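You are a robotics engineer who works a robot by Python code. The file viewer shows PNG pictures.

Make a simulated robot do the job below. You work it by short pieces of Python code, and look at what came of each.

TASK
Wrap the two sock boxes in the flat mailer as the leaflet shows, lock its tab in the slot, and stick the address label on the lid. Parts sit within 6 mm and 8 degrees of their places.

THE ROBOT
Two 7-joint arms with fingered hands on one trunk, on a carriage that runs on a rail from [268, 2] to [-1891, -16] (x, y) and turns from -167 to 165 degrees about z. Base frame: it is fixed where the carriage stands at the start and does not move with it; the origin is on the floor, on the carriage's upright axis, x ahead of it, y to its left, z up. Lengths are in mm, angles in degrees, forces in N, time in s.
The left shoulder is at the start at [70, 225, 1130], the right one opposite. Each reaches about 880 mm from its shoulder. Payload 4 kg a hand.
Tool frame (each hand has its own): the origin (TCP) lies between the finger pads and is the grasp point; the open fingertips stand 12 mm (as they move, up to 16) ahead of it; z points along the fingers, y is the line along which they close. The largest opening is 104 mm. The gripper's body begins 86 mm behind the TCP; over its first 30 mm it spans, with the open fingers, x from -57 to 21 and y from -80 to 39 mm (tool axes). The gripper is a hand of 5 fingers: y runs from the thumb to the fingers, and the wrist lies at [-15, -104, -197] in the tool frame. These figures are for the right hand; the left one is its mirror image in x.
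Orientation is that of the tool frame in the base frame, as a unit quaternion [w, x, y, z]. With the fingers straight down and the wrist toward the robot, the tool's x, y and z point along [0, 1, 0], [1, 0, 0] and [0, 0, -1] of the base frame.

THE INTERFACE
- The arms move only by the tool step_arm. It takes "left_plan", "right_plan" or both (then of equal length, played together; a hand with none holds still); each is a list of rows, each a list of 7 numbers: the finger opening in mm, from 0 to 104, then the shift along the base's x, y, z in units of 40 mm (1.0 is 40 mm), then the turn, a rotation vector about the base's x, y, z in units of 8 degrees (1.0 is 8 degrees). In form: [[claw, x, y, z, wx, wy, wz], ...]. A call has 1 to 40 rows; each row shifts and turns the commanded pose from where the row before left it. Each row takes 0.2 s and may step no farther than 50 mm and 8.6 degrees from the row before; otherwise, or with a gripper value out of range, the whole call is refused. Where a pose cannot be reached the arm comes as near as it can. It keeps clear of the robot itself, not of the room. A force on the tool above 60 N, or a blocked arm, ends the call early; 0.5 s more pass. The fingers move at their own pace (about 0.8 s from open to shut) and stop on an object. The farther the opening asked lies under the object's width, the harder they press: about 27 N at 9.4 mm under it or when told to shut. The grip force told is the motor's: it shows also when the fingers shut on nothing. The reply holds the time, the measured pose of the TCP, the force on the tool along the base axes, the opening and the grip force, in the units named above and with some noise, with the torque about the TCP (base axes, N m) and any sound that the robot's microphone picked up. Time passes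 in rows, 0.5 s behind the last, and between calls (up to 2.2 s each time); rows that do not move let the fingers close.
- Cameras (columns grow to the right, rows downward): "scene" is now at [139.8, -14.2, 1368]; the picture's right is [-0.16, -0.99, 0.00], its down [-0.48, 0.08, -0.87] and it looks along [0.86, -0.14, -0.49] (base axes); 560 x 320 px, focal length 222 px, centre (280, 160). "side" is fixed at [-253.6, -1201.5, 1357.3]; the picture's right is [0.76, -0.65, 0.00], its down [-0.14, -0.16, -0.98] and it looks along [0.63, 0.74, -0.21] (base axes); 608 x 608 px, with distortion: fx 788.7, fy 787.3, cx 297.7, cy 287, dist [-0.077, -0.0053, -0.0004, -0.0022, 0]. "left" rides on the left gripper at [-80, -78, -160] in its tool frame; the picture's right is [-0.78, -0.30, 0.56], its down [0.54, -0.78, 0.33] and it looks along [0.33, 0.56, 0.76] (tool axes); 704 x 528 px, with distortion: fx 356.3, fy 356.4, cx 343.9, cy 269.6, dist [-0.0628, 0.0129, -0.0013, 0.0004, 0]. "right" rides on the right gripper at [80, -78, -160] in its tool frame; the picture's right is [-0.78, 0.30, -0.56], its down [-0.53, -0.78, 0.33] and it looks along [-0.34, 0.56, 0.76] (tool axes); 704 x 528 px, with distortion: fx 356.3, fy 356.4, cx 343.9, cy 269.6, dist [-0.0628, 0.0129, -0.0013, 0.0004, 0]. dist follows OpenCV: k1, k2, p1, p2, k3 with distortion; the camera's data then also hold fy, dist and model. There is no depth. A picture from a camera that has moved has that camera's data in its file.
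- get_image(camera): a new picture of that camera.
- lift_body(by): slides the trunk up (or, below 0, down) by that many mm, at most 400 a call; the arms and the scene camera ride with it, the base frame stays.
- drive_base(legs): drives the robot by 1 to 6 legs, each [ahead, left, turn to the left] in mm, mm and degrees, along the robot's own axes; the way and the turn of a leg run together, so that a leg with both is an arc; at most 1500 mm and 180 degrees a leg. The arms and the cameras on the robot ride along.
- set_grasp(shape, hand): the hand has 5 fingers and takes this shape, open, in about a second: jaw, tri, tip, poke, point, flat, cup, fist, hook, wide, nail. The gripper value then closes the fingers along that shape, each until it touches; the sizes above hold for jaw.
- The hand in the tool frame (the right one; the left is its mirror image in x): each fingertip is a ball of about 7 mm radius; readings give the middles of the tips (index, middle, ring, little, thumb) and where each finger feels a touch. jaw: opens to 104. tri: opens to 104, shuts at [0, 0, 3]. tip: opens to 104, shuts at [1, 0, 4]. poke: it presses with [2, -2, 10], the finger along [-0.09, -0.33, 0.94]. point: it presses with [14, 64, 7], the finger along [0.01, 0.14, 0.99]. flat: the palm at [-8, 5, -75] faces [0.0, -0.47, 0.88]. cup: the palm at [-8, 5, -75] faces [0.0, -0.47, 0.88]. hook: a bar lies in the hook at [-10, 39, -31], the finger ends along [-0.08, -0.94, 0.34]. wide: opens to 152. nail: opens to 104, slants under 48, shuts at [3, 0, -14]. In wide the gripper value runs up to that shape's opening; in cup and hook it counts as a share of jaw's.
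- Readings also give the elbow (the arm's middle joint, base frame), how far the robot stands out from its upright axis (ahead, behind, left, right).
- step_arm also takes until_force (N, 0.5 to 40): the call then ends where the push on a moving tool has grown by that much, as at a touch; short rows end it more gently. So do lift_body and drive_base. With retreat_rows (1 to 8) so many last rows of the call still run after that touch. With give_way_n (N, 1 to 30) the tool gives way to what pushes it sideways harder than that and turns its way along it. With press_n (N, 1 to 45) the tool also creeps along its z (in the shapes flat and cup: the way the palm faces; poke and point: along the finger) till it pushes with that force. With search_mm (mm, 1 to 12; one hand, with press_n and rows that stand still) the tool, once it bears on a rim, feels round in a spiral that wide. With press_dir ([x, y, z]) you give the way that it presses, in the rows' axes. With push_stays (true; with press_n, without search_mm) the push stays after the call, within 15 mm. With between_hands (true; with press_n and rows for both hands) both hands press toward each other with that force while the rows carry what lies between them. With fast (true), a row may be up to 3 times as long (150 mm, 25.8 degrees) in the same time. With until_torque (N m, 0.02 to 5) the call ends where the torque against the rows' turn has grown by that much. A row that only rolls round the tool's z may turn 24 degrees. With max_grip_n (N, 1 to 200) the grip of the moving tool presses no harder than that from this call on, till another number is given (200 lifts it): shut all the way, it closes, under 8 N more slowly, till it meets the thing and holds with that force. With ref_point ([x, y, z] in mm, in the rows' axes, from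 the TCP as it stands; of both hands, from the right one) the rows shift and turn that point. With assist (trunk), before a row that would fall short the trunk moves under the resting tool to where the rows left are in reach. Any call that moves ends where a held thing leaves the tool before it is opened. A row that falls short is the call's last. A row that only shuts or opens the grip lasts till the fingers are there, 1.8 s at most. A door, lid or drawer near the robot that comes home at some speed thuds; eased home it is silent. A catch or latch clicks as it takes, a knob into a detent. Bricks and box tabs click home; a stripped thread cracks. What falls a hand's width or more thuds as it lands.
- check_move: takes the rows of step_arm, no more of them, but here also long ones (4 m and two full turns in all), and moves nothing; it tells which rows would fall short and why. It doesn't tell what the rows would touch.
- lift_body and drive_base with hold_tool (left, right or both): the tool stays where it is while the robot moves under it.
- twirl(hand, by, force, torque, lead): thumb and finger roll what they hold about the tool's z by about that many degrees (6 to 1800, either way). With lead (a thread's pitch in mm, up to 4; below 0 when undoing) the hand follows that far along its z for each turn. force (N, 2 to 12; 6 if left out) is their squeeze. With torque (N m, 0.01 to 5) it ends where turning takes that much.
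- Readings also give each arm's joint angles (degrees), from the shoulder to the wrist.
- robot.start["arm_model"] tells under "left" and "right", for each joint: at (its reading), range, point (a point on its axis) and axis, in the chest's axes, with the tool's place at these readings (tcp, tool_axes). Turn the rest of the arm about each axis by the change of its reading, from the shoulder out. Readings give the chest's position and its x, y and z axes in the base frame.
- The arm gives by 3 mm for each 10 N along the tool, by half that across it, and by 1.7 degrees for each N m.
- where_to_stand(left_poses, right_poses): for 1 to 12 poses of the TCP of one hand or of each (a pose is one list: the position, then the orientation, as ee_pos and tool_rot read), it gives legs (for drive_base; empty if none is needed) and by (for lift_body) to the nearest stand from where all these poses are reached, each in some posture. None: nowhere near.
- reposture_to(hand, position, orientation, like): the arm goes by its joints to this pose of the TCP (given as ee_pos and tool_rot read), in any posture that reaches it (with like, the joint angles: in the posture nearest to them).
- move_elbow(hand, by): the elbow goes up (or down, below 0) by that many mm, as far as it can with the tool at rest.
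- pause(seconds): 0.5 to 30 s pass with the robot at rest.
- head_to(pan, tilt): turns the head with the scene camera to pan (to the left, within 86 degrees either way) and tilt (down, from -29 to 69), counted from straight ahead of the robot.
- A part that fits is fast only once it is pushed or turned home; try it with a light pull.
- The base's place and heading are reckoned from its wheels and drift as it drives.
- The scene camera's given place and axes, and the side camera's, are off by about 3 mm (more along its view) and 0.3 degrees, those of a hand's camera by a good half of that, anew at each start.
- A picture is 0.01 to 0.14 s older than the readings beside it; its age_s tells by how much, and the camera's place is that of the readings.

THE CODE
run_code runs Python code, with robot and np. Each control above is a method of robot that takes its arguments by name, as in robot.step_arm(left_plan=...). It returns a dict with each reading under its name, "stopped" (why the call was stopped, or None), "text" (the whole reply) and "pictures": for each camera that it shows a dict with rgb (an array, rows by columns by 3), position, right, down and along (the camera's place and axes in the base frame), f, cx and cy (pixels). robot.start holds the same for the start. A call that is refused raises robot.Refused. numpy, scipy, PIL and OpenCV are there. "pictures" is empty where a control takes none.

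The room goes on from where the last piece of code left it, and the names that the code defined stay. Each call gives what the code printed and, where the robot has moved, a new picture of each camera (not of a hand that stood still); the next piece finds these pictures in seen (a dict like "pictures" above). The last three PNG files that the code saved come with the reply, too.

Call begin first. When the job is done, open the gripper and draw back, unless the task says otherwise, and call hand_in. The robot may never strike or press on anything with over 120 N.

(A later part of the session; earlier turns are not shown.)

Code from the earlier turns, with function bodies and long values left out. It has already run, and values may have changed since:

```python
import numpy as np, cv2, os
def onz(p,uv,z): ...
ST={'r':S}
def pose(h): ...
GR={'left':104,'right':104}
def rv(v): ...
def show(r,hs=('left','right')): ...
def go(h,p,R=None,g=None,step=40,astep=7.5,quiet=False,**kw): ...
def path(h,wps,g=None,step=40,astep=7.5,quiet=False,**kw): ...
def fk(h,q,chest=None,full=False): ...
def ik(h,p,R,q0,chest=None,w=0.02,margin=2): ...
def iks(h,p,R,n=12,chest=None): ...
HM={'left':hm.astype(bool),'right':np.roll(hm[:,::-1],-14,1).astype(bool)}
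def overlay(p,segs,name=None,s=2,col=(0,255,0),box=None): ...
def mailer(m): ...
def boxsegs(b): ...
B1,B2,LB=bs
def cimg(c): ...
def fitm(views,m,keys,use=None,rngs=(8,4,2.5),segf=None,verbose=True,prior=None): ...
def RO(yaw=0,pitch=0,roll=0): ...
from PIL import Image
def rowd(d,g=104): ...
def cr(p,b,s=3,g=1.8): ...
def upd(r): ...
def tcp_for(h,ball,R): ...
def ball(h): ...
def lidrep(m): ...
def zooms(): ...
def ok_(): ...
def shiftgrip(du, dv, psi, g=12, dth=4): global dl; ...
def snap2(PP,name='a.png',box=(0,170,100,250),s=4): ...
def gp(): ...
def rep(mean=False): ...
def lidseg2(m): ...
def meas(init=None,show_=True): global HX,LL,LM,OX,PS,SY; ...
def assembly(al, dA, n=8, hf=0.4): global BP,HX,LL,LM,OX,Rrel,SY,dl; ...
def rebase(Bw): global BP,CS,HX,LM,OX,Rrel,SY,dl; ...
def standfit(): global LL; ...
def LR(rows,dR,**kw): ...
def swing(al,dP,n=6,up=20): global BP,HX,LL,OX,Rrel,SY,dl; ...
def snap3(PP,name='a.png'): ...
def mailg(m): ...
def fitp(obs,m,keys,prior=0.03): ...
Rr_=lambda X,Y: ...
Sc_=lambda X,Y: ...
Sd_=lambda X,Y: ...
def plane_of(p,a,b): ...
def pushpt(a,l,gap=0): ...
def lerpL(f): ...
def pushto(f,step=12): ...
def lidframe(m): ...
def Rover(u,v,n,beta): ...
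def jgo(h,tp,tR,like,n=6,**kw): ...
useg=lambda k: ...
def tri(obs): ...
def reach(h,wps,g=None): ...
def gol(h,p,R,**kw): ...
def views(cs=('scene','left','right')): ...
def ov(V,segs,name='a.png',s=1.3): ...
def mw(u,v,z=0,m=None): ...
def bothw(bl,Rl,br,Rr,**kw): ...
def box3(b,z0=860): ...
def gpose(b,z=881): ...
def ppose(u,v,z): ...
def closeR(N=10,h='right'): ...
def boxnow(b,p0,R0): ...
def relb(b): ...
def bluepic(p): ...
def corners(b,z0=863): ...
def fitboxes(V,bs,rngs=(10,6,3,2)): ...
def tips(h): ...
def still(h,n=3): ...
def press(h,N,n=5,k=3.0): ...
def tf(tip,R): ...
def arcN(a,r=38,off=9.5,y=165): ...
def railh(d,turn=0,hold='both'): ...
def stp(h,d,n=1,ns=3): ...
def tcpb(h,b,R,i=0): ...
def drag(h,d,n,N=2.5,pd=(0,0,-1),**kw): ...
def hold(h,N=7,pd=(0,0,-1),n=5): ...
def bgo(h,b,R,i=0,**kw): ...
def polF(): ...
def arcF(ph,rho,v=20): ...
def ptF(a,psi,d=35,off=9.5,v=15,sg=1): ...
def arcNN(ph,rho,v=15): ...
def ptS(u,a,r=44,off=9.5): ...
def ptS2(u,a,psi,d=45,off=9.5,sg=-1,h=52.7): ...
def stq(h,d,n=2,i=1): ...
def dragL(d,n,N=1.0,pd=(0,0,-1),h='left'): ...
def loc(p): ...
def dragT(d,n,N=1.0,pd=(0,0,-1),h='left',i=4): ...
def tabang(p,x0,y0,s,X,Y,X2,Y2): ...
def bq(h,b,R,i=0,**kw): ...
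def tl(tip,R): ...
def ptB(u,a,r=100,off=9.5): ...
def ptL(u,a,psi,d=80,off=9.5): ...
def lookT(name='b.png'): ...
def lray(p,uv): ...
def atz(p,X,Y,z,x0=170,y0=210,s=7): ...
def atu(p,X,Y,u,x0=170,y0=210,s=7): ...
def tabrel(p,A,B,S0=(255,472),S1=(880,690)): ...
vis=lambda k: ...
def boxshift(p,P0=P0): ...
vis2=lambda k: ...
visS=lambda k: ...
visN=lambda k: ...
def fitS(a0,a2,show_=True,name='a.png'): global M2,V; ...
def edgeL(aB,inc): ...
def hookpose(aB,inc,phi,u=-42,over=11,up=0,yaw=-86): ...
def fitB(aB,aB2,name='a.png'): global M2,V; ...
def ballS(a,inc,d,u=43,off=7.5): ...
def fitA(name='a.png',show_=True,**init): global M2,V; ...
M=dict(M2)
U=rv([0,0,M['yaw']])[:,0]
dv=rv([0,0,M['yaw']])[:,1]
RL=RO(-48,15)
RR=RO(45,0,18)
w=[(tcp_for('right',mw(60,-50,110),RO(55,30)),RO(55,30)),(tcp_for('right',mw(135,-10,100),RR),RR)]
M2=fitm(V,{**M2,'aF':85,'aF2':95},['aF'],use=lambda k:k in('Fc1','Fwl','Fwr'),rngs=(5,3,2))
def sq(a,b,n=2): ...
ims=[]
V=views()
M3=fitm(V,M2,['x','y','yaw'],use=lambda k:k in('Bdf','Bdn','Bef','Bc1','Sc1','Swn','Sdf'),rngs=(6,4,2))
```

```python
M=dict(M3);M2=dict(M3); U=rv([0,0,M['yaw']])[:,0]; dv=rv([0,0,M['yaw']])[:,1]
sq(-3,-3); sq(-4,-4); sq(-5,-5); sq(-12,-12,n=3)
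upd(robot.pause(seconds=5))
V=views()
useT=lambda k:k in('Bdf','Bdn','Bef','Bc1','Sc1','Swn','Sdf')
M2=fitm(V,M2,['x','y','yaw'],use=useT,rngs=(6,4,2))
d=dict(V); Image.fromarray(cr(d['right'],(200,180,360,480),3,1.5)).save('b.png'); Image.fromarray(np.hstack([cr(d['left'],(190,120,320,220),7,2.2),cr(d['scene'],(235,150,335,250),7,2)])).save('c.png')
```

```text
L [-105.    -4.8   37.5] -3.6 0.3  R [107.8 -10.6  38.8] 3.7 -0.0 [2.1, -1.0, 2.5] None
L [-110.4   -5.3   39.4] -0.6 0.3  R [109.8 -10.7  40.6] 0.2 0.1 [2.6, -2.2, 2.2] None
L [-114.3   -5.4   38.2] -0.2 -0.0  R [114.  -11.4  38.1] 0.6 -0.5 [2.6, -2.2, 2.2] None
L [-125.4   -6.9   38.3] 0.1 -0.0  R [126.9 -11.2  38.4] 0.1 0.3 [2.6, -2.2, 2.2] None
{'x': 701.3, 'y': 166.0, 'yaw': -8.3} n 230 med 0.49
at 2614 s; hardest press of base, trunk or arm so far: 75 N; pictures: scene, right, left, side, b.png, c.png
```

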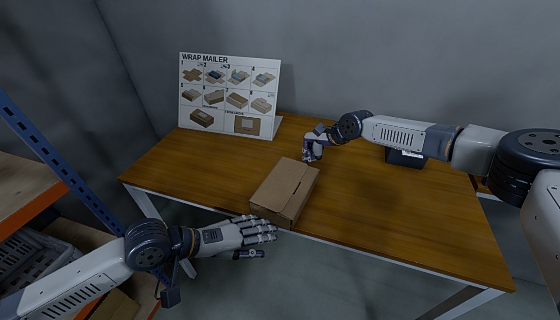

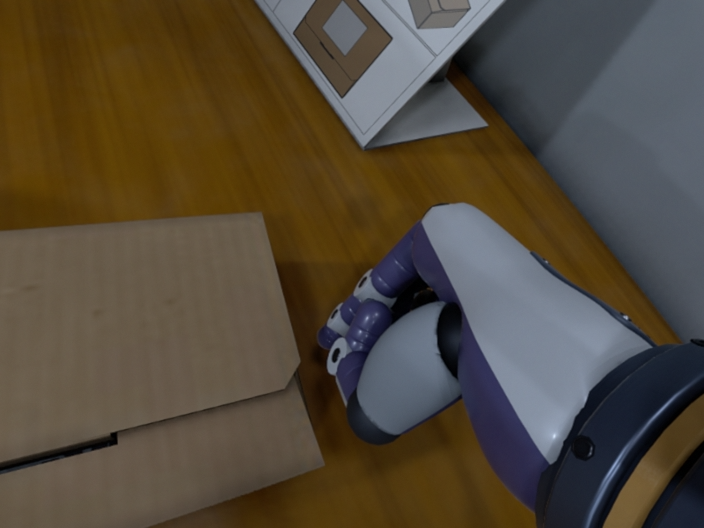

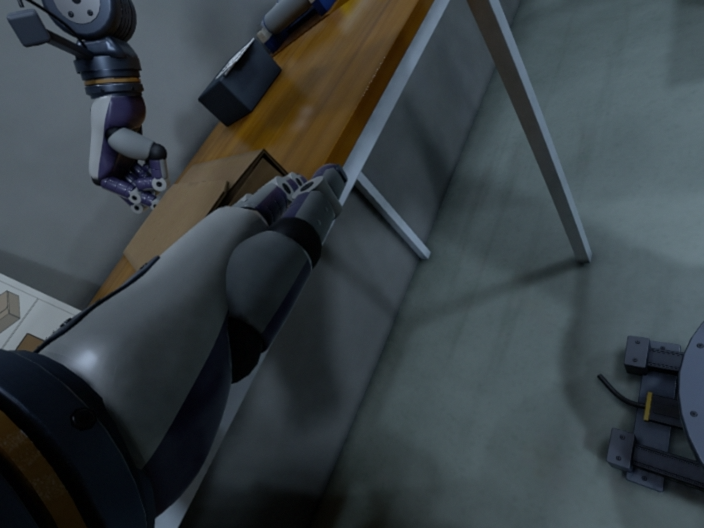

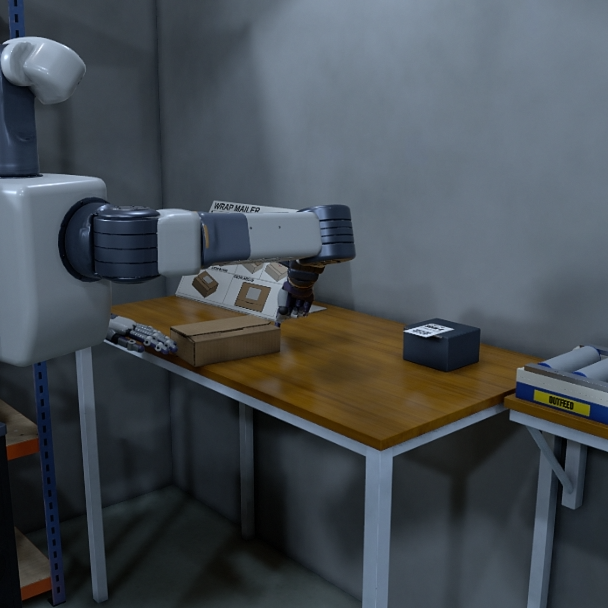

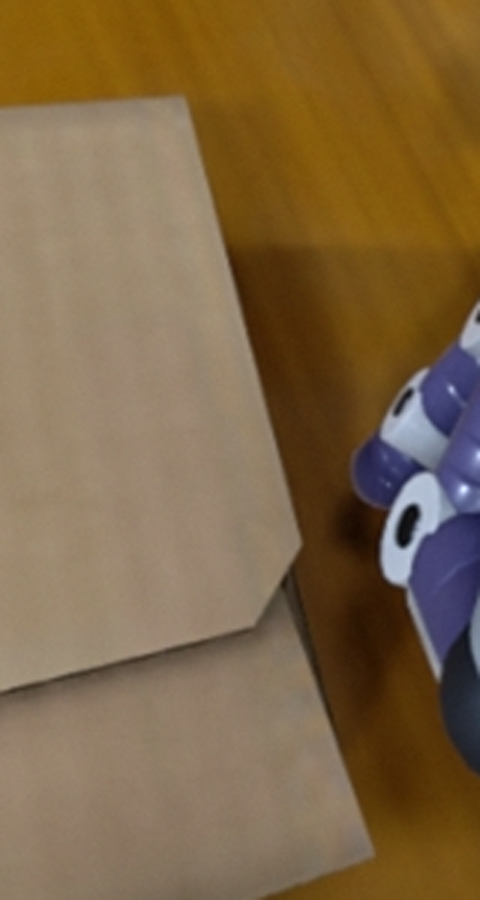

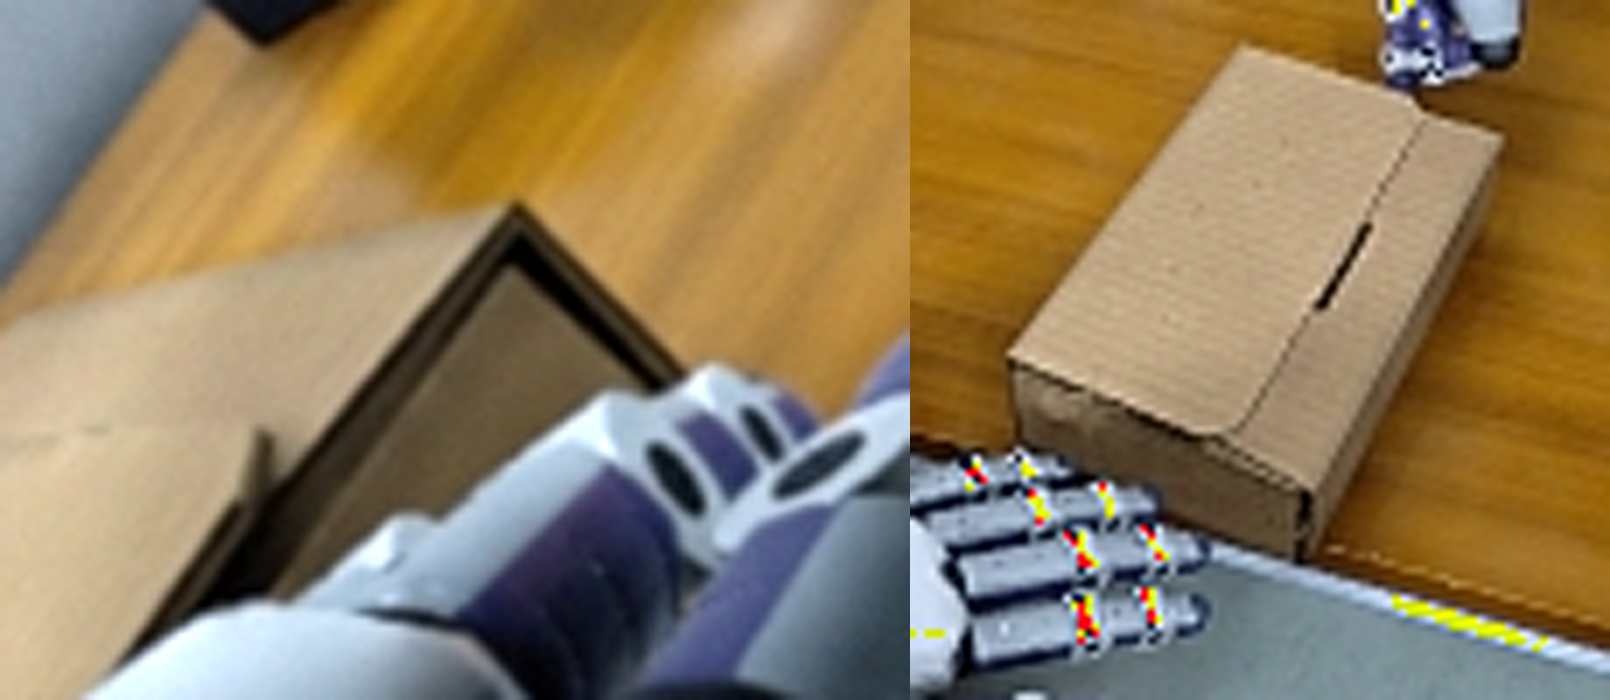

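```python
M=dict(M2); U=rv([0,0,M['yaw']])[:,0]; dv=rv([0,0,M['yaw']])[:,1]
pr,Rr=pose('right'); go('right',pr+U*15+np.array([0,0,110]),Rr,quiet=True)
def RP(yaw,beta,roll=0):  # thumb on top, fingers pointing along yaw, pitched down by beta
    return rv([0,0,yaw])@rv([0,beta,0])@rv([roll,0,0])@np.array([[0,0,1],[-1,0,0],[0,-1,0]],float)
print(RP(0,0),ST['r']['right_joint angles'],ST['r']['chest position'])
for yw in(0,15,30):
  for be in(0,15):
    for nm,p_,R in(('disp',(935,-186,934),RP(yw,be)),('lid',mw(-30,15,95),RP(yw+M['yaw'],be+25))):
        o=iks('right',p_,R,n=10); print(yw,be,nm,[(round(m),q.round(0).tolist(),e.round(0).tolist()) for m,q,e in o[:2]])
```

```text
[[ 0.  0.  1.]
 [-1.  0.  0.]
 [ 0. -1.  0.]] [97.0, 26.4, -101.4, 66.9, 110.0, -45.6, 11.0] [158.4, 2.0, 1187.1]
0 0 disp [(29, [28.0, 35.0, -19.0, 95.0, 11.0, -66.0, -143.0], [480.0, -337.0, 945.0]), (19, [25.0, 26.0, -10.0, 95.0, 7.0, -67.0, -153.0], [469.0, -298.0, 919.0])]
0 0 lid [(22, [96.0, -1.0, -105.0, 91.0, -110.0, 87.0, 118.0], [606.0, -84.0, 1216.0]), (16, [83.0, 1.0, -92.0, 91.0, -123.0, 99.0, 112.0], [608.0, -94.0, 1145.0])]
0 15 disp [(37, [92.0, 54.0, -110.0, 90.0, -126.0, 52.0, 69.0], [564.0, -393.0, 1187.0]), (36, [87.0, 55.0, -103.0, 90.0, -128.0, 54.0, 67.0], [561.0, -397.0, 1173.0])]
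0 15 lid [(19, [113.0, -4.0, -123.0, 86.0, -75.0, 63.0, 106.0], [578.0, -72.0, 1310.0]), (9, [73.0, 2.0, -74.0, 86.0, -122.0, 106.0, 100.0], [599.0, -101.0, 1094.0])]
15 0 disp [(30, [38.0, 55.0, -43.0, 94.0, 34.0, -47.0, -142.0], [490.0, -422.0, 1034.0]), (21, [30.0, -2.0, 28.0, 94.0, 9.0, -72.0, 151.0], [462.0, -144.0, 900.0])]
15 0 lid [(26, [102.0, 3.0, -112.0, 99.0, 71.0, -75.0, -70.0], [608.0, -105.0, 1252.0]), (23, [109.0, -0.0, -119.0, 99.0, -103.0, 68.0, 112.0], [594.0, -91.0, 1288.0])]
15 15 disp [(19, [34.0, 37.0, -15.0, 89.0, -145.0, 77.0, 12.0], [503.0, -342.0, 969.0]), (16, [42.0, 49.0, -35.0, 89.0, 45.0, -67.0, -156.0], [514.0, -392.0, 1027.0])]
15 15 lid [(30, [95.0, 7.0, -100.0, 91.0, 82.0, -81.0, -86.0], [618.0, -125.0, 1212.0]), (27, [104.0, 4.0, -110.0, 91.0, -89.0, 72.0, 95.0], [608.0, -114.0, 1261.0])]
30 0 disp [(46, [61.0, 66.0, -77.0, 89.0, -118.0, 25.0, 20.0], [502.0, -450.0, 1116.0]), (42, [31.0, 54.0, -30.0, 89.0, -122.0, 42.0, 2.0], [475.0, -424.0, 1019.0])]
30 0 lid [(33, [98.0, 10.0, -107.0, 105.0, 64.0, -73.0, -85.0], [621.0, -147.0, 1226.0]), (31, [105.0, 8.0, -115.0, 105.0, -111.0, 66.0, 99.0], [611.0, -134.0, 1266.0])]
30 15 disp [(34, [35.0, 41.0, -15.0, 85.0, -130.0, 73.0, -6.0], [502.0, -364.0, 984.0]), (17, [47.0, -6.0, 43.0, 85.0, -4.0, -94.0, 127.0], [528.0, -107.0, 965.0])]
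30 15 lid [(33, [97.0, 10.0, -102.0, 95.0, -97.0, 76.0, 80.0], [621.0, -145.0, 1223.0]), (14, [71.0, 9.0, -73.0, 95.0, -120.0, 101.0, 72.0], [606.0, -143.0, 1085.0])]
at 2615 s; hardest press of base, trunk or arm so far: 75 N; pictures: scene, right, side
```

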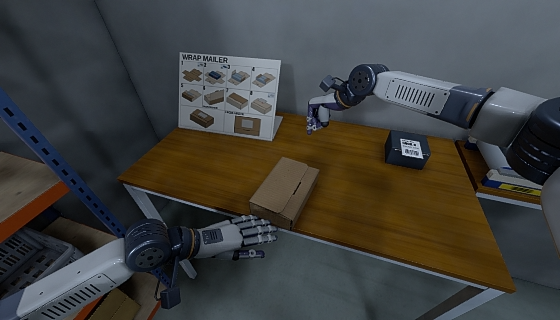

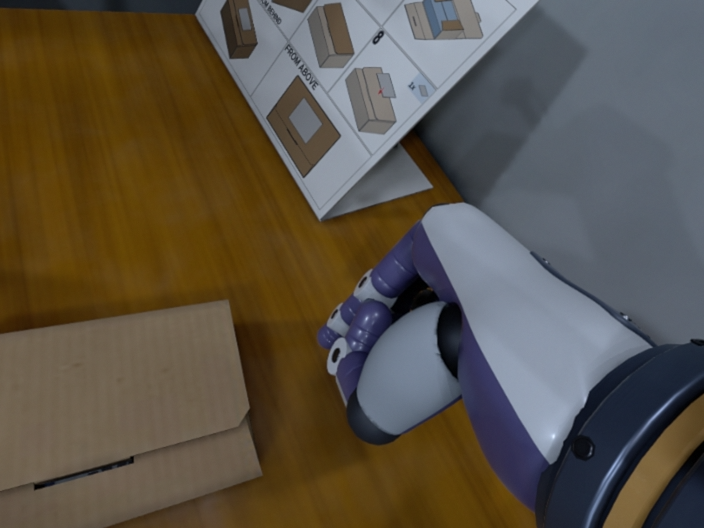

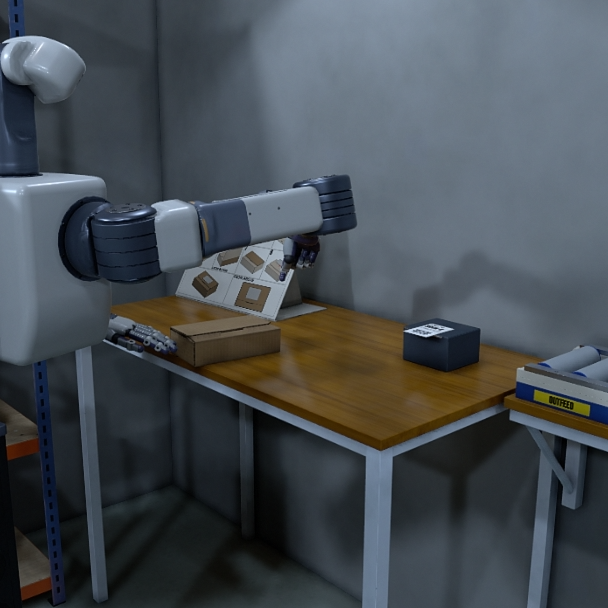

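```python
pl,Rl=pose('left')
w=[(pl-U*5+np.array([0,0,90]),Rl),(tcpb('left',mw(-40,90,150),RO(-68,20),2),RO(-68,20))]
if reach('left',w): path('left',w,step=25,quiet=True)
upd(robot.set_grasp(shape='poke',hand='left')); print([loc(t) for t in tips('left')])
upd(robot.set_grasp(shape='jaw',hand='right'))
Rp=RP(10,0)
q0=np.array(ST['r']['right_joint angles']); q1,e,a=ik('right',np.array([850,-200,1010.]),Rp,[80,55,-100,95,50,-45,-110]); print(q1.round(0),e,a)
for t in np.linspace(0,1,7):
    p_,R_,J,_=fk('right',q0+(q1-q0)*t,None,True); print(p_.round(0),J[3].round(0),J[5].round(0),(p_+R_@np.array([80,-78,-160])).round(0),[(p_+R_@np.array(c)).round(0)[2] for c in((0,74,0),(0,-68,0),(-58,60,-20))])
q=q1
for p_ in((870,-197,945),(932,-186,934)):
    q,e,a=ik('right',np.array(p_,float),Rp,q); print(q.round(0),e,a)
for p_,R_ in((mw(-60,-80,170),RP(10,10)),(mw(-30,15,95),RP(10+M['yaw'],25))):
    q,e,a=ik('right',np.array(p_,float),R_,q); print(q.round(0),e,a,fk('right',q,None,True)[2][[3,5]].round(0))
```

```text
[array([-109.9,  141.8,   91.1]), array([-113. ,  169.5,  134.7]), array([-102.7,  182.3,  138.5]), array([-92.9, 193.2, 144. ]), array([-127.3,  154.3,  130.9])]
[  84.   75.  -97.  118.   32.  -52. -108.] 0.0035493258665119376 0.0018801955603093565
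[ 843.  134. 1012.] [ 623. -242. 1221.] [ 822.    8. 1196.] [ 768.   98. 1189.] [np.float64(1012.0), np.float64(1012.0), np.float64(1013.0)]
[856.  54. 974.] [ 614. -289. 1208.] [ 810.  -37. 1173.] [ 740.   28. 1129.] [np.float64(974.0), np.float64(975.0), np.float64(998.0)]
[869. -20. 953.] [ 598. -334. 1196.] [ 790.  -80. 1154.] [ 722.  -53. 1078.] [np.float64(942.0), np.float64(964.0), np.float64(985.0)]
[878. -85. 949.] [ 576. -376. 1186.] [ 764. -121. 1138.] [ 716. -136. 1045.] [np.float64(919.0), np.float64(977.0), np.float64(972.0)]
[ 880. -137.  959.] [ 548. -415. 1178.] [ 732. -158. 1126.] [ 717. -212. 1036.] [np.float64(908.0), np.float64(1006.0), np.float64(960.0)]
[ 871. -175.  981.] [ 514. -450. 1174.] [ 695. -191. 1118.] [ 716. -271. 1052.] [np.float64(914.0), np.float64(1043.0), np.float64(951.0)]
[ 850. -200. 1010.] [ 476. -480. 1173.] [ 653. -219. 1114.] [ 706. -307. 1088.] [np.float64(936.0), np.float64(1078.0), np.float64(950.0)]
[  77.   70.  -99.  110.   22.  -46. -101.] 0.0020054521207089797 0.0016813865825832934
[  78.   62.  -99.   96.   27.  -40. -105.] 0.0024024020779928835 0.0010082254251736768
[  90.   18.  -94.  128.   48. -105.  -68.] 0.009919993854528538 0.004472678967844794 [[ 627. -190. 1183.]
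 [ 454.   80. 1167.]]
[ 82.   5. -91.  96.  55. -96. -76.] 0.004317050622960419 0.0016388624095061706 [[ 614. -115. 1140.]
 [ 539.  196. 1133.]]
at 2620 s; hardest press of base, trunk or arm so far: 75 N; pictures: scene, right, left, side
```

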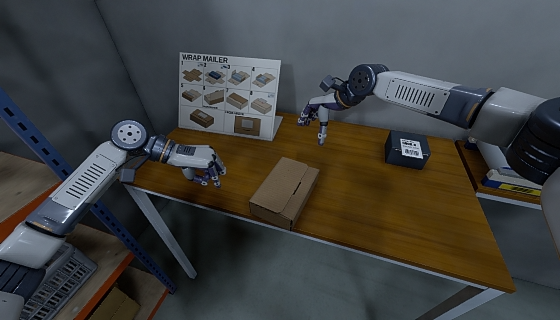

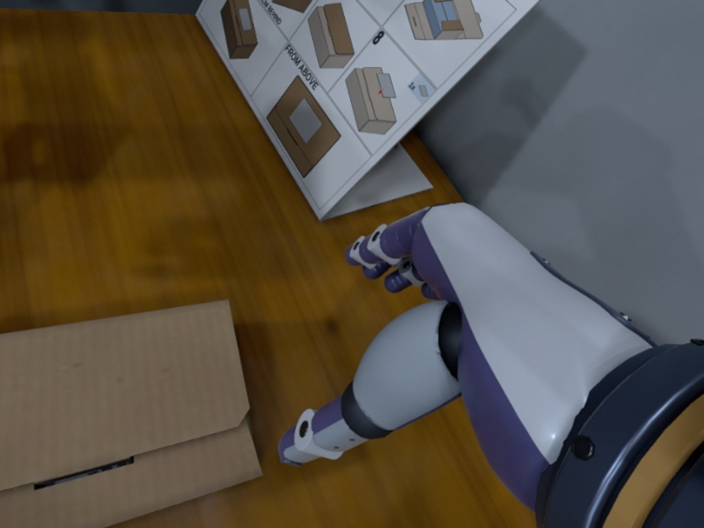

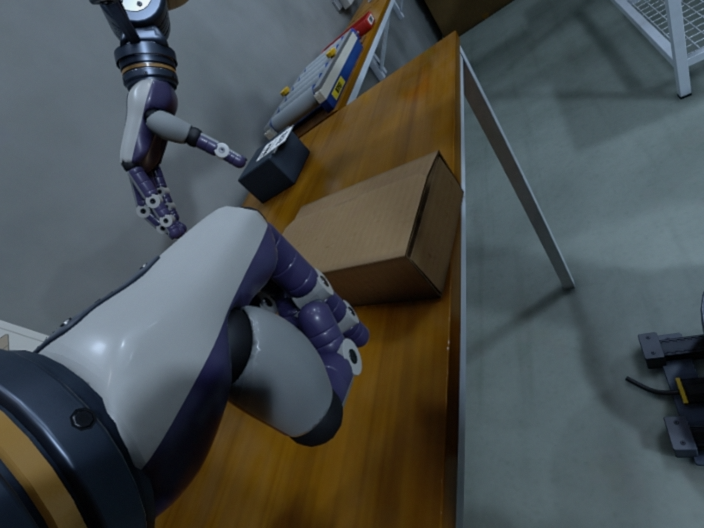

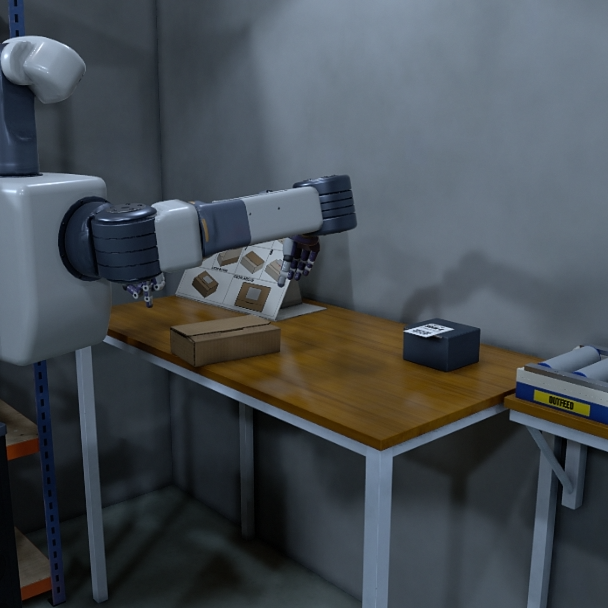

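```python
w=[]
for t in np.linspace(0,1,7)[1:]:
    p_,R_=fk('right',q0+(q1-q0)*t); p_[2]=1012; p_[0]=min(p_[0],855); w.append((p_,R_))
if reach('right',w,40): path('right',w,g=40,step=30,quiet=True)
print(ST['r']['right_joint angles'],ST['r']['right_elbow'],pose('right')[0])
V1=[('right',cimg('right'))]
gol('right',(865,-198,950),Rp,step=20)
print(ST['r']['right_joint angles'],ST['r']['right_elbow'],ST['r']['right_fingertips'])
V1+=[('right',cimg('right')),('scene',cimg('scene'))]
ov(V1,list(boxsegs(LB).values()))
```

```text
[111.4, 72.1, -126.9, 118.4, 32.3, -48.1, -100.3] [481.6, -472.2, 1215.3] [ 849.4 -199.8 1012. ]
t=2626.6 stopped=None
  right p=[867.2, -196.9, 949.7] q=[0.541, -0.541, 0.457, -0.454] F=[0.3, 0.8, 0.4] T=[0.02, 0.0, 0.0] gap=40.1 gf=0.0
[100.5, 67.5, -126.1, 111.8, 21.2, -43.5, -89.8] [507.5, -453.4, 1195.3] [[6.0, 26.6, 3.8], [-10.5, 27.0, 3.9], [-26.5, 28.5, 0.4], [-42.5, 30.1, -12.5], [-0.1, -27.8, 2.9]]
at 2627 s; hardest press of base, trunk or arm so far: 75 N; pictures: scene, right, side, a.png
```

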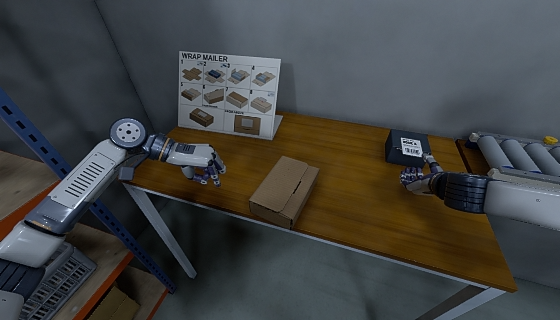

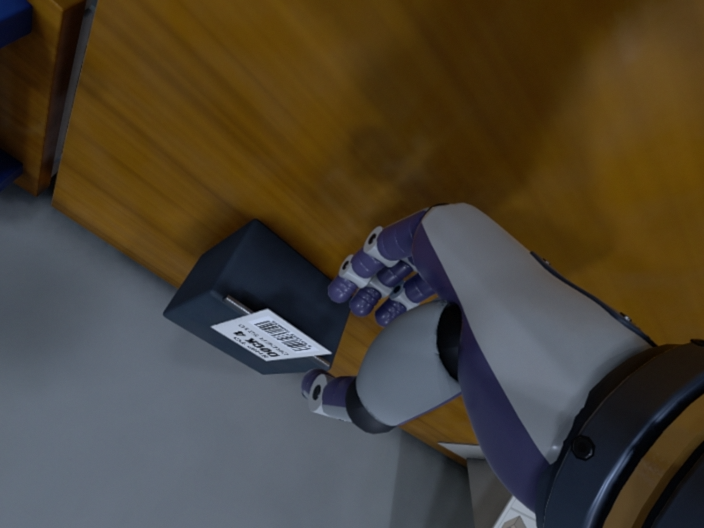

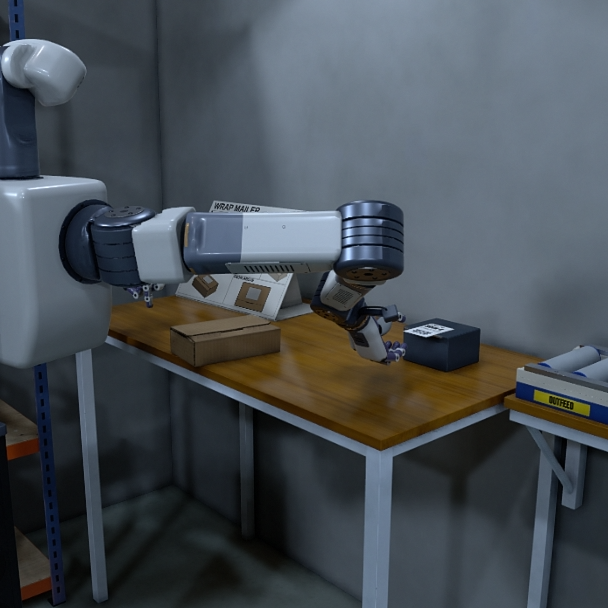

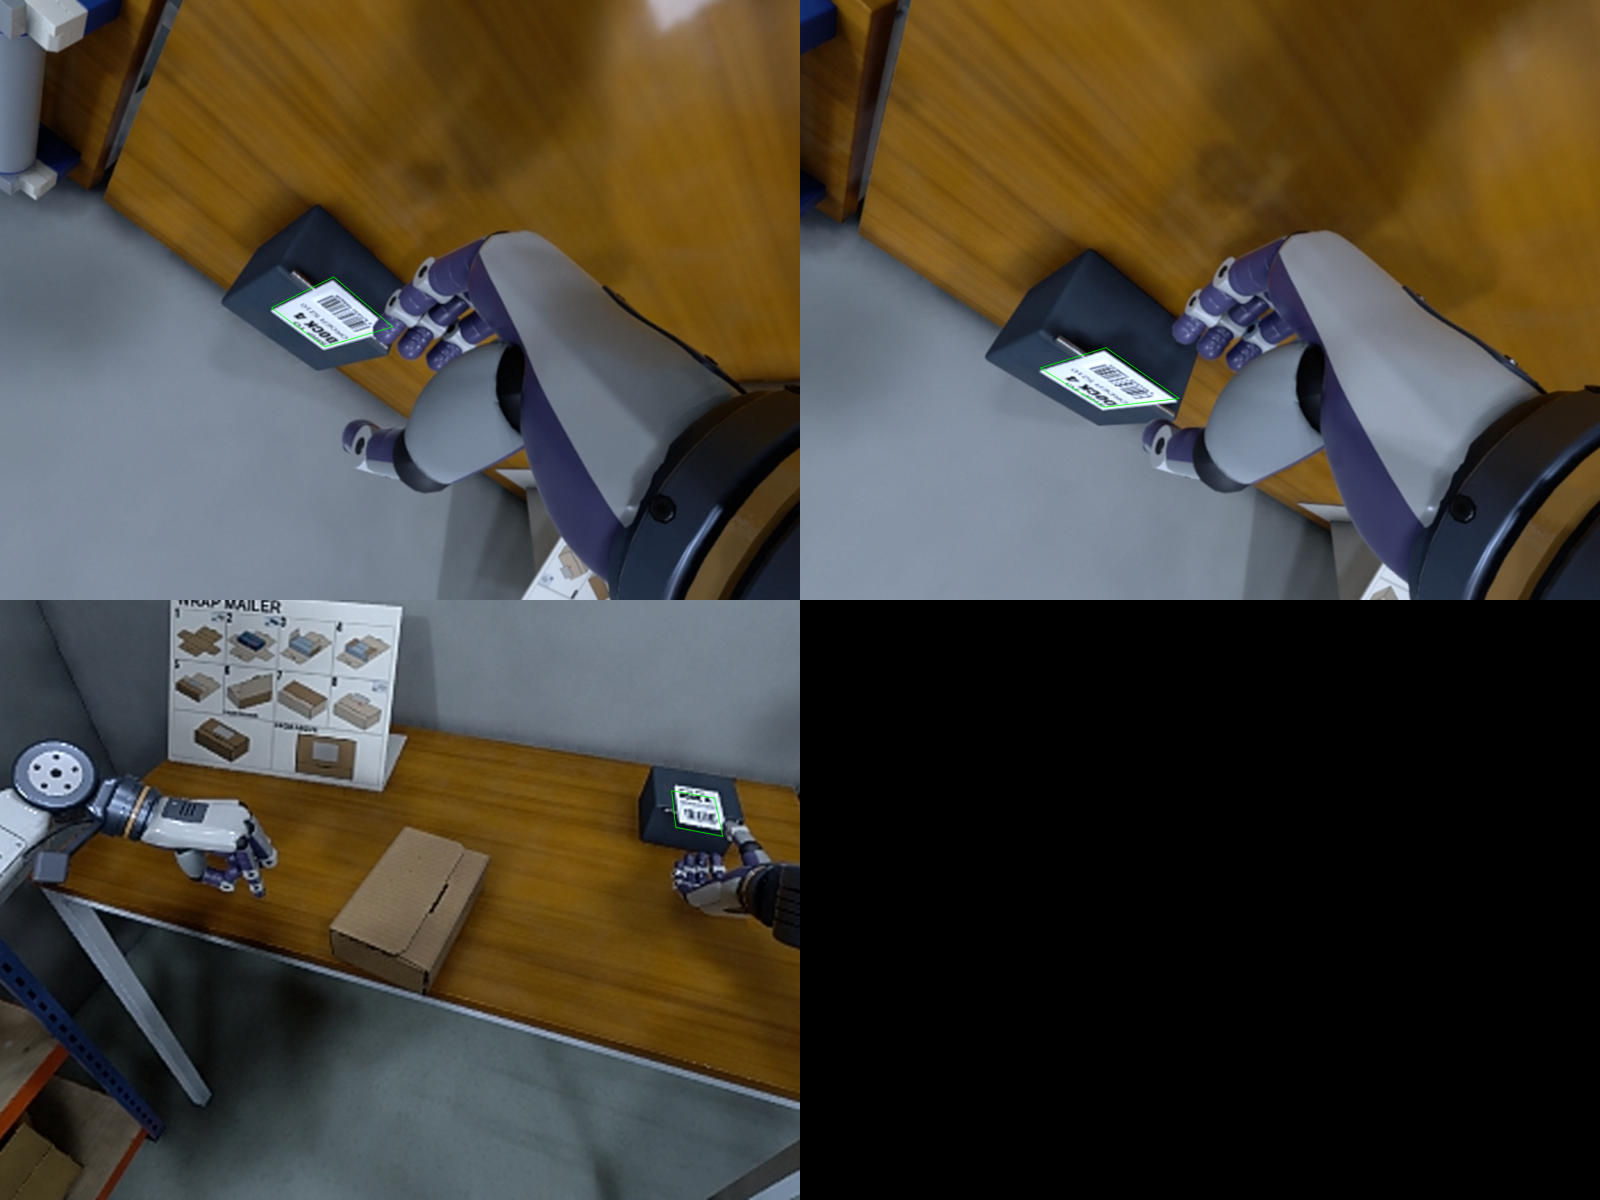

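```python
def labR(m): return rv([0,0,m['yaw']])@rv([0,m['pitch'],0])@rv([m['roll'],0,0])
def labC(m):
    R=labR(m);O=np.array([m['x'],m['y'],m['z']]); return [O+R@np.array([sx*m['l']/2,sy*m['w']/2,0]) for sx,sy in((1,1),(1,-1),(-1,-1),(-1,1))]
def labsegs(m):
    c=labC(m); return {i:(c[i],c[(i+1)%4]) for i in range(4)}
def whitepic(p,k=5):
    q=dict(p); g=p['rgb'][...,2].astype('u1'); g=cv2.morphologyEx(g,cv2.MORPH_CLOSE,cv2.getStructuringElement(cv2.MORPH_ELLIPSE,(k,k))); q['rgb']=np.dstack([g]*3); return q
HM0=HM
def fitlab(V,m,keys=('x','y','z','yaw','pitch','roll'),rngs=(6,4,2.5),use=None):
    return fitm([(h+'_',whitepic(p,3 if h=='scene' else 5)) for h,p in V],m,list(keys),segf=labsegs,rngs=rngs,use=use)
LA=dict(x=968,y=-186,z=934,yaw=0,pitch=0,roll=0,l=90,w=60)
gol('right',(895,-192,936),Rp,step=15,quiet=True)
V1.append(('right',cimg('right')))
LA=fitlab(V1,LA,('x','y','z','yaw')); LA2=fitlab(V1,LA,('x','y','z','yaw','pitch','roll','l','w'),rngs=(3,2))
ims=[overlay(p,list(labsegs(LA).values()),s=4,box=(190,240,390,420)) for h,p in V1 if h=='right']
Image.fromarray(np.hstack(ims)).resize((1800,540)).save('a.png')
```

```text
{'x': 965.3, 'y': -186.6, 'z': 936.5, 'yaw': 0.3} n 212 med 0.56
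{'x': 970.4, 'y': -184.0, 'z': 934.4, 'yaw': 0.3, 'pitch': -0.0, 'roll': 0.1, 'l': 93.4, 'w': 61.7} n 186 med 0.17
at 2628 s; hardest press of base, trunk or arm so far: 75 N; pictures: scene, right, side, a.png
```

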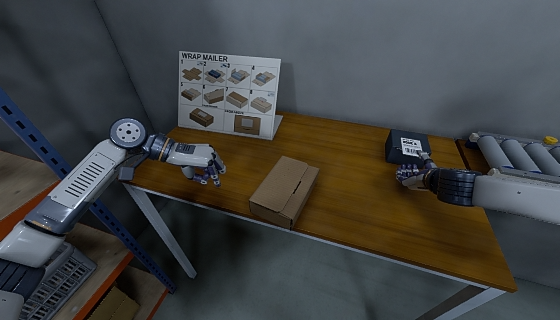

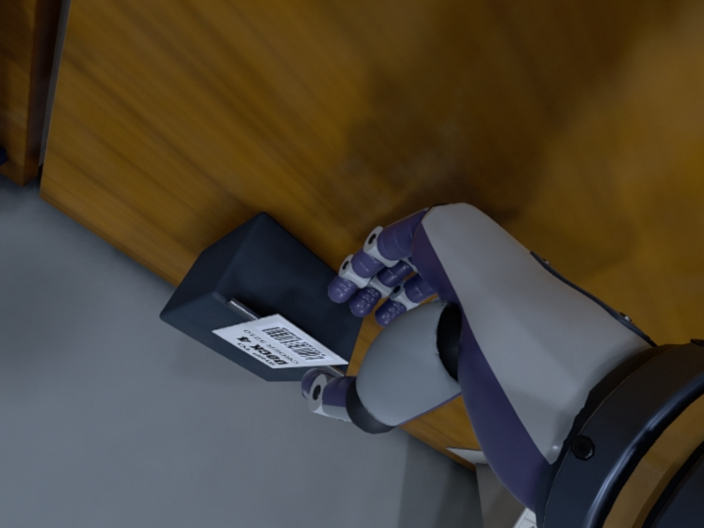

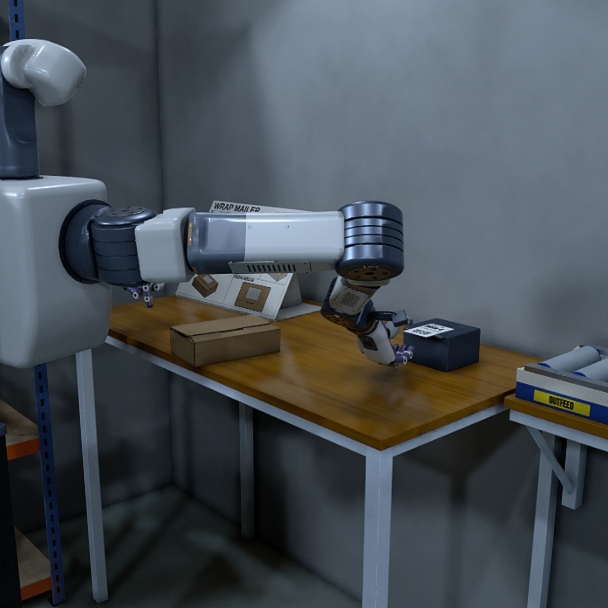

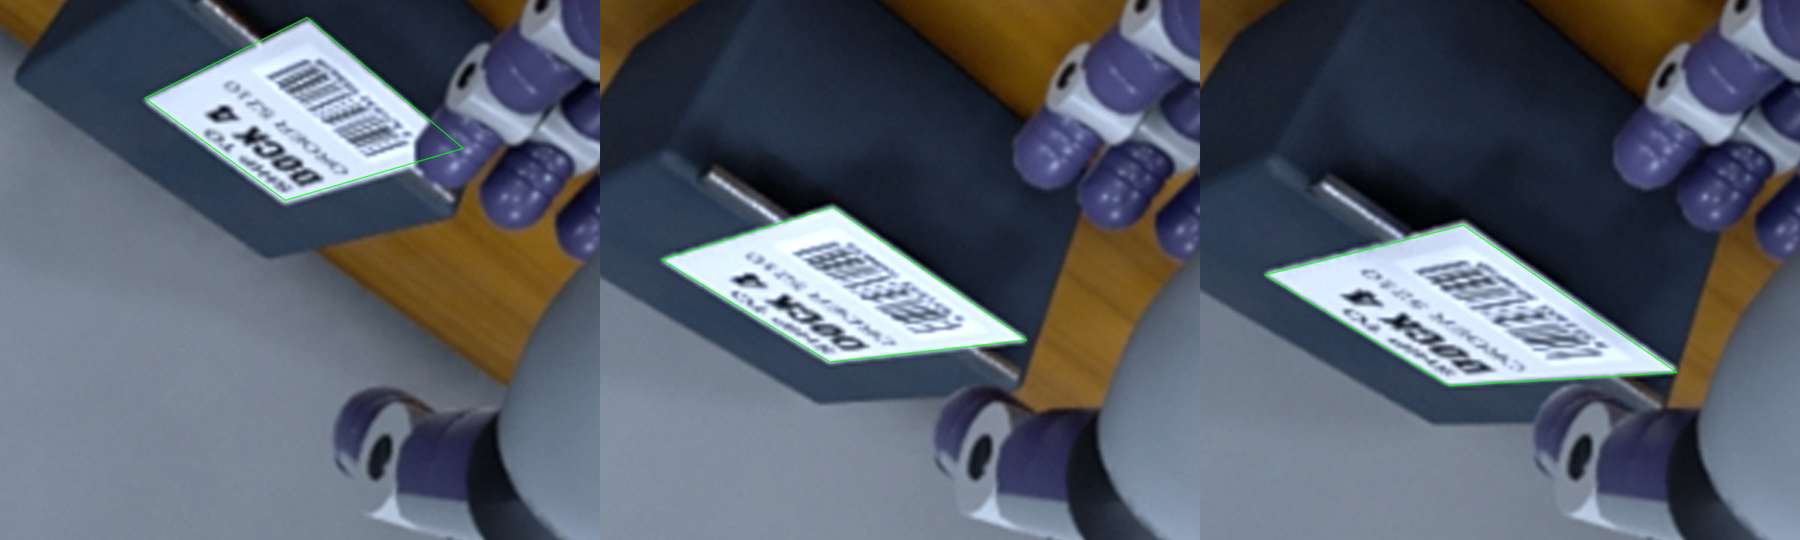

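```python
print(onz(V1[-1][1],(230.5,300.5),931.5),onz(V1[-1][1],(344,375),931.5))
r=gol('right',(933,-186.5,934.5),Rp,step=8,g=30,until_force=3)
p=cimg('right'); a=cr(p,(200,240,420,430),4,1.6)
r=upd(robot.step_arm(right_plan=[rowd((0,0,0),0)]*6,max_grip_n=9)); GR['right']=0; show(r,('right',)); print(r['right_fingertips'],r['right_mean force'])
p=cimg('right'); Image.fromarray(np.hstack([a,cr(p,(200,240,420,430),4,1.6)])).save('a.png')
```

```text
[ 953.2 -233.6  931.5] [ 951.7 -131.   931.5]
t=2629.8 stopped=None
  right p=[931.1, -186.0, 932.6] q=[-0.539, 0.542, -0.454, 0.457] F=[-0.4, 0.5, -0.3] T=[-0.01, -0.03, -0.02] gap=30.5 gf=0.1
t=2631.9 stopped=None
  right p=[931.4, -186.7, 934.0] q=[-0.539, 0.542, -0.454, 0.458] F=[-1.3, -0.3, 1.9] T=[-0.03, -0.02, -0.01] gap=0.0 gf=8.8
  right_touch: [[6.0, -2.2, 3.9], [-9.2, -2.9, 2.9], [-28.7, -4.0, 0.9], None, [-0.2, -3.4, 2.7]]
[[6.0, 2.6, 3.9], [-11.1, 3.2, 2.1], [-28.0, 1.5, 1.1], [-41.7, 2.0, -12.4], [0.3, -8.4, 3.1]] [0.03, 0.01, 0.23]
at 2632 s; hardest press of base, trunk or arm so far: 75 N; pictures: scene, right, side, a.png
```

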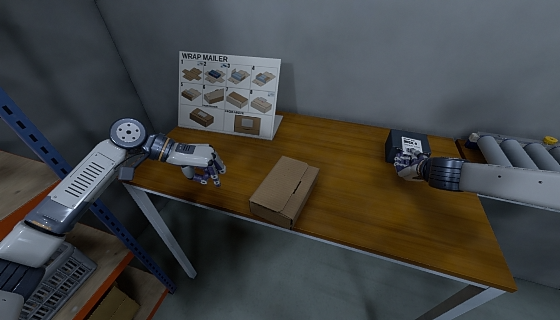

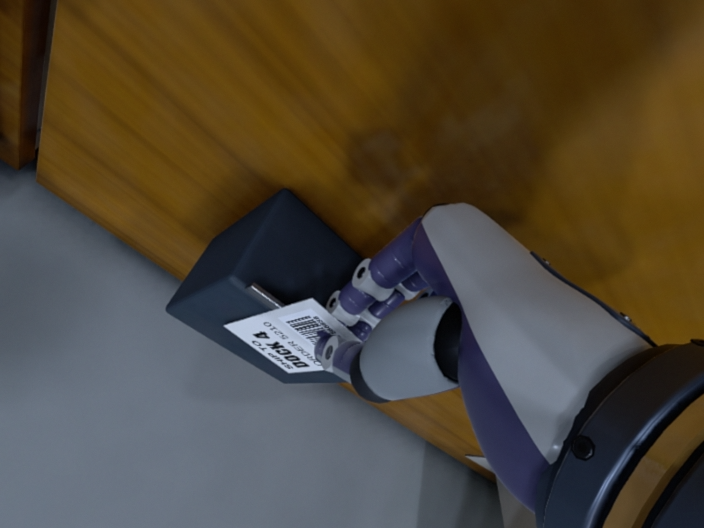

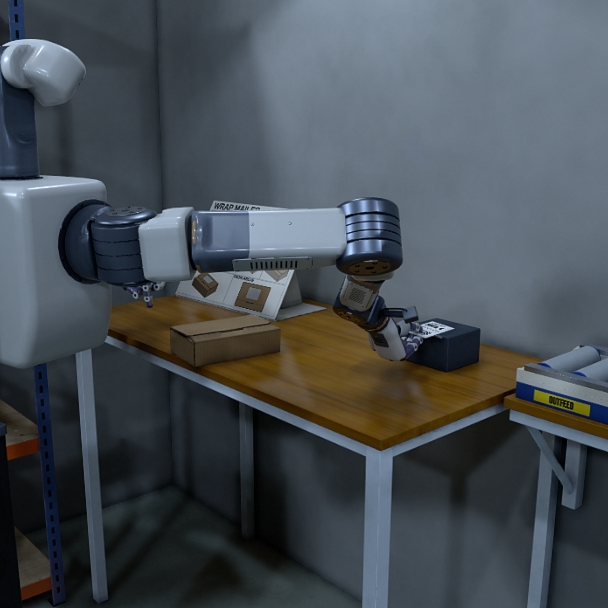

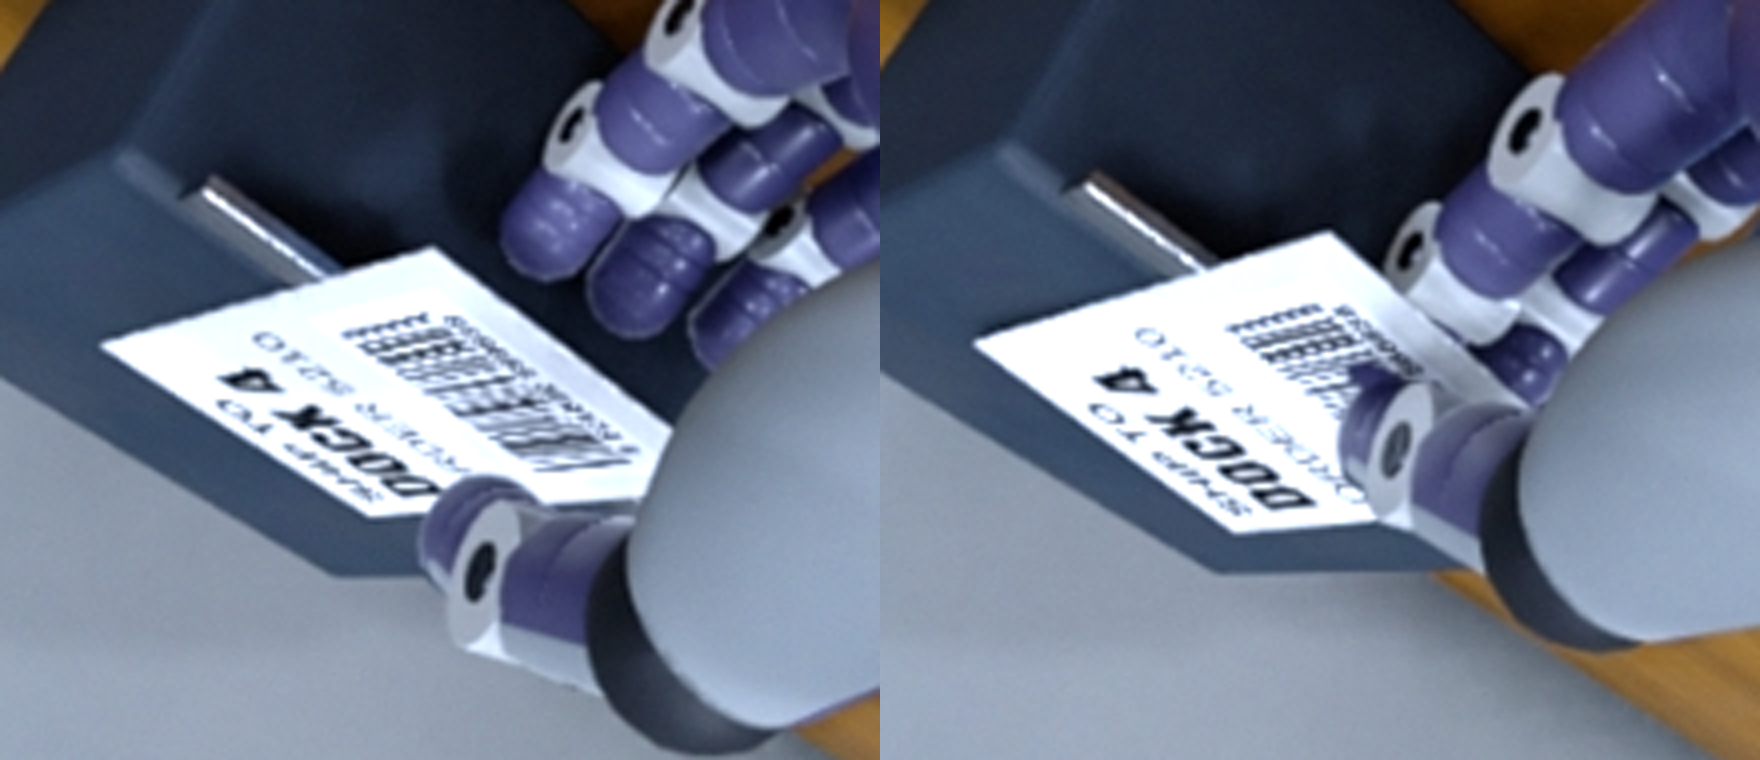

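```python
ST['r'].pop('heard',None)
for d_ in((-3,0,1),(-5,0,2),(-8,0,4)):
    r=upd(robot.step_arm(right_plan=[rowd(np.array(d_)/3,0)]*3+[rowd((0,0,0),0)]*2)); print(r['stopped'],r['right_mean force'],r['right_finger_gap'],r['right_finger_force'],r.get('heard'))
    if np.linalg.norm(r['right_mean force'])>5: break
p=cimg('right'); Image.fromarray(cr(p,(150,180,420,430),4,1.4)).save('a.png')
```

```text
None [0.73, 0.01, 1.09] 0.0 9.4 None
None [-0.06, -0.17, 0.5] 0.0 9.5 None
None [0.01, 0.12, -0.27] 0.0 9.2 None
at 2635 s; hardest press of base, trunk or arm so far: 75 N; pictures: scene, right, side, a.png
```

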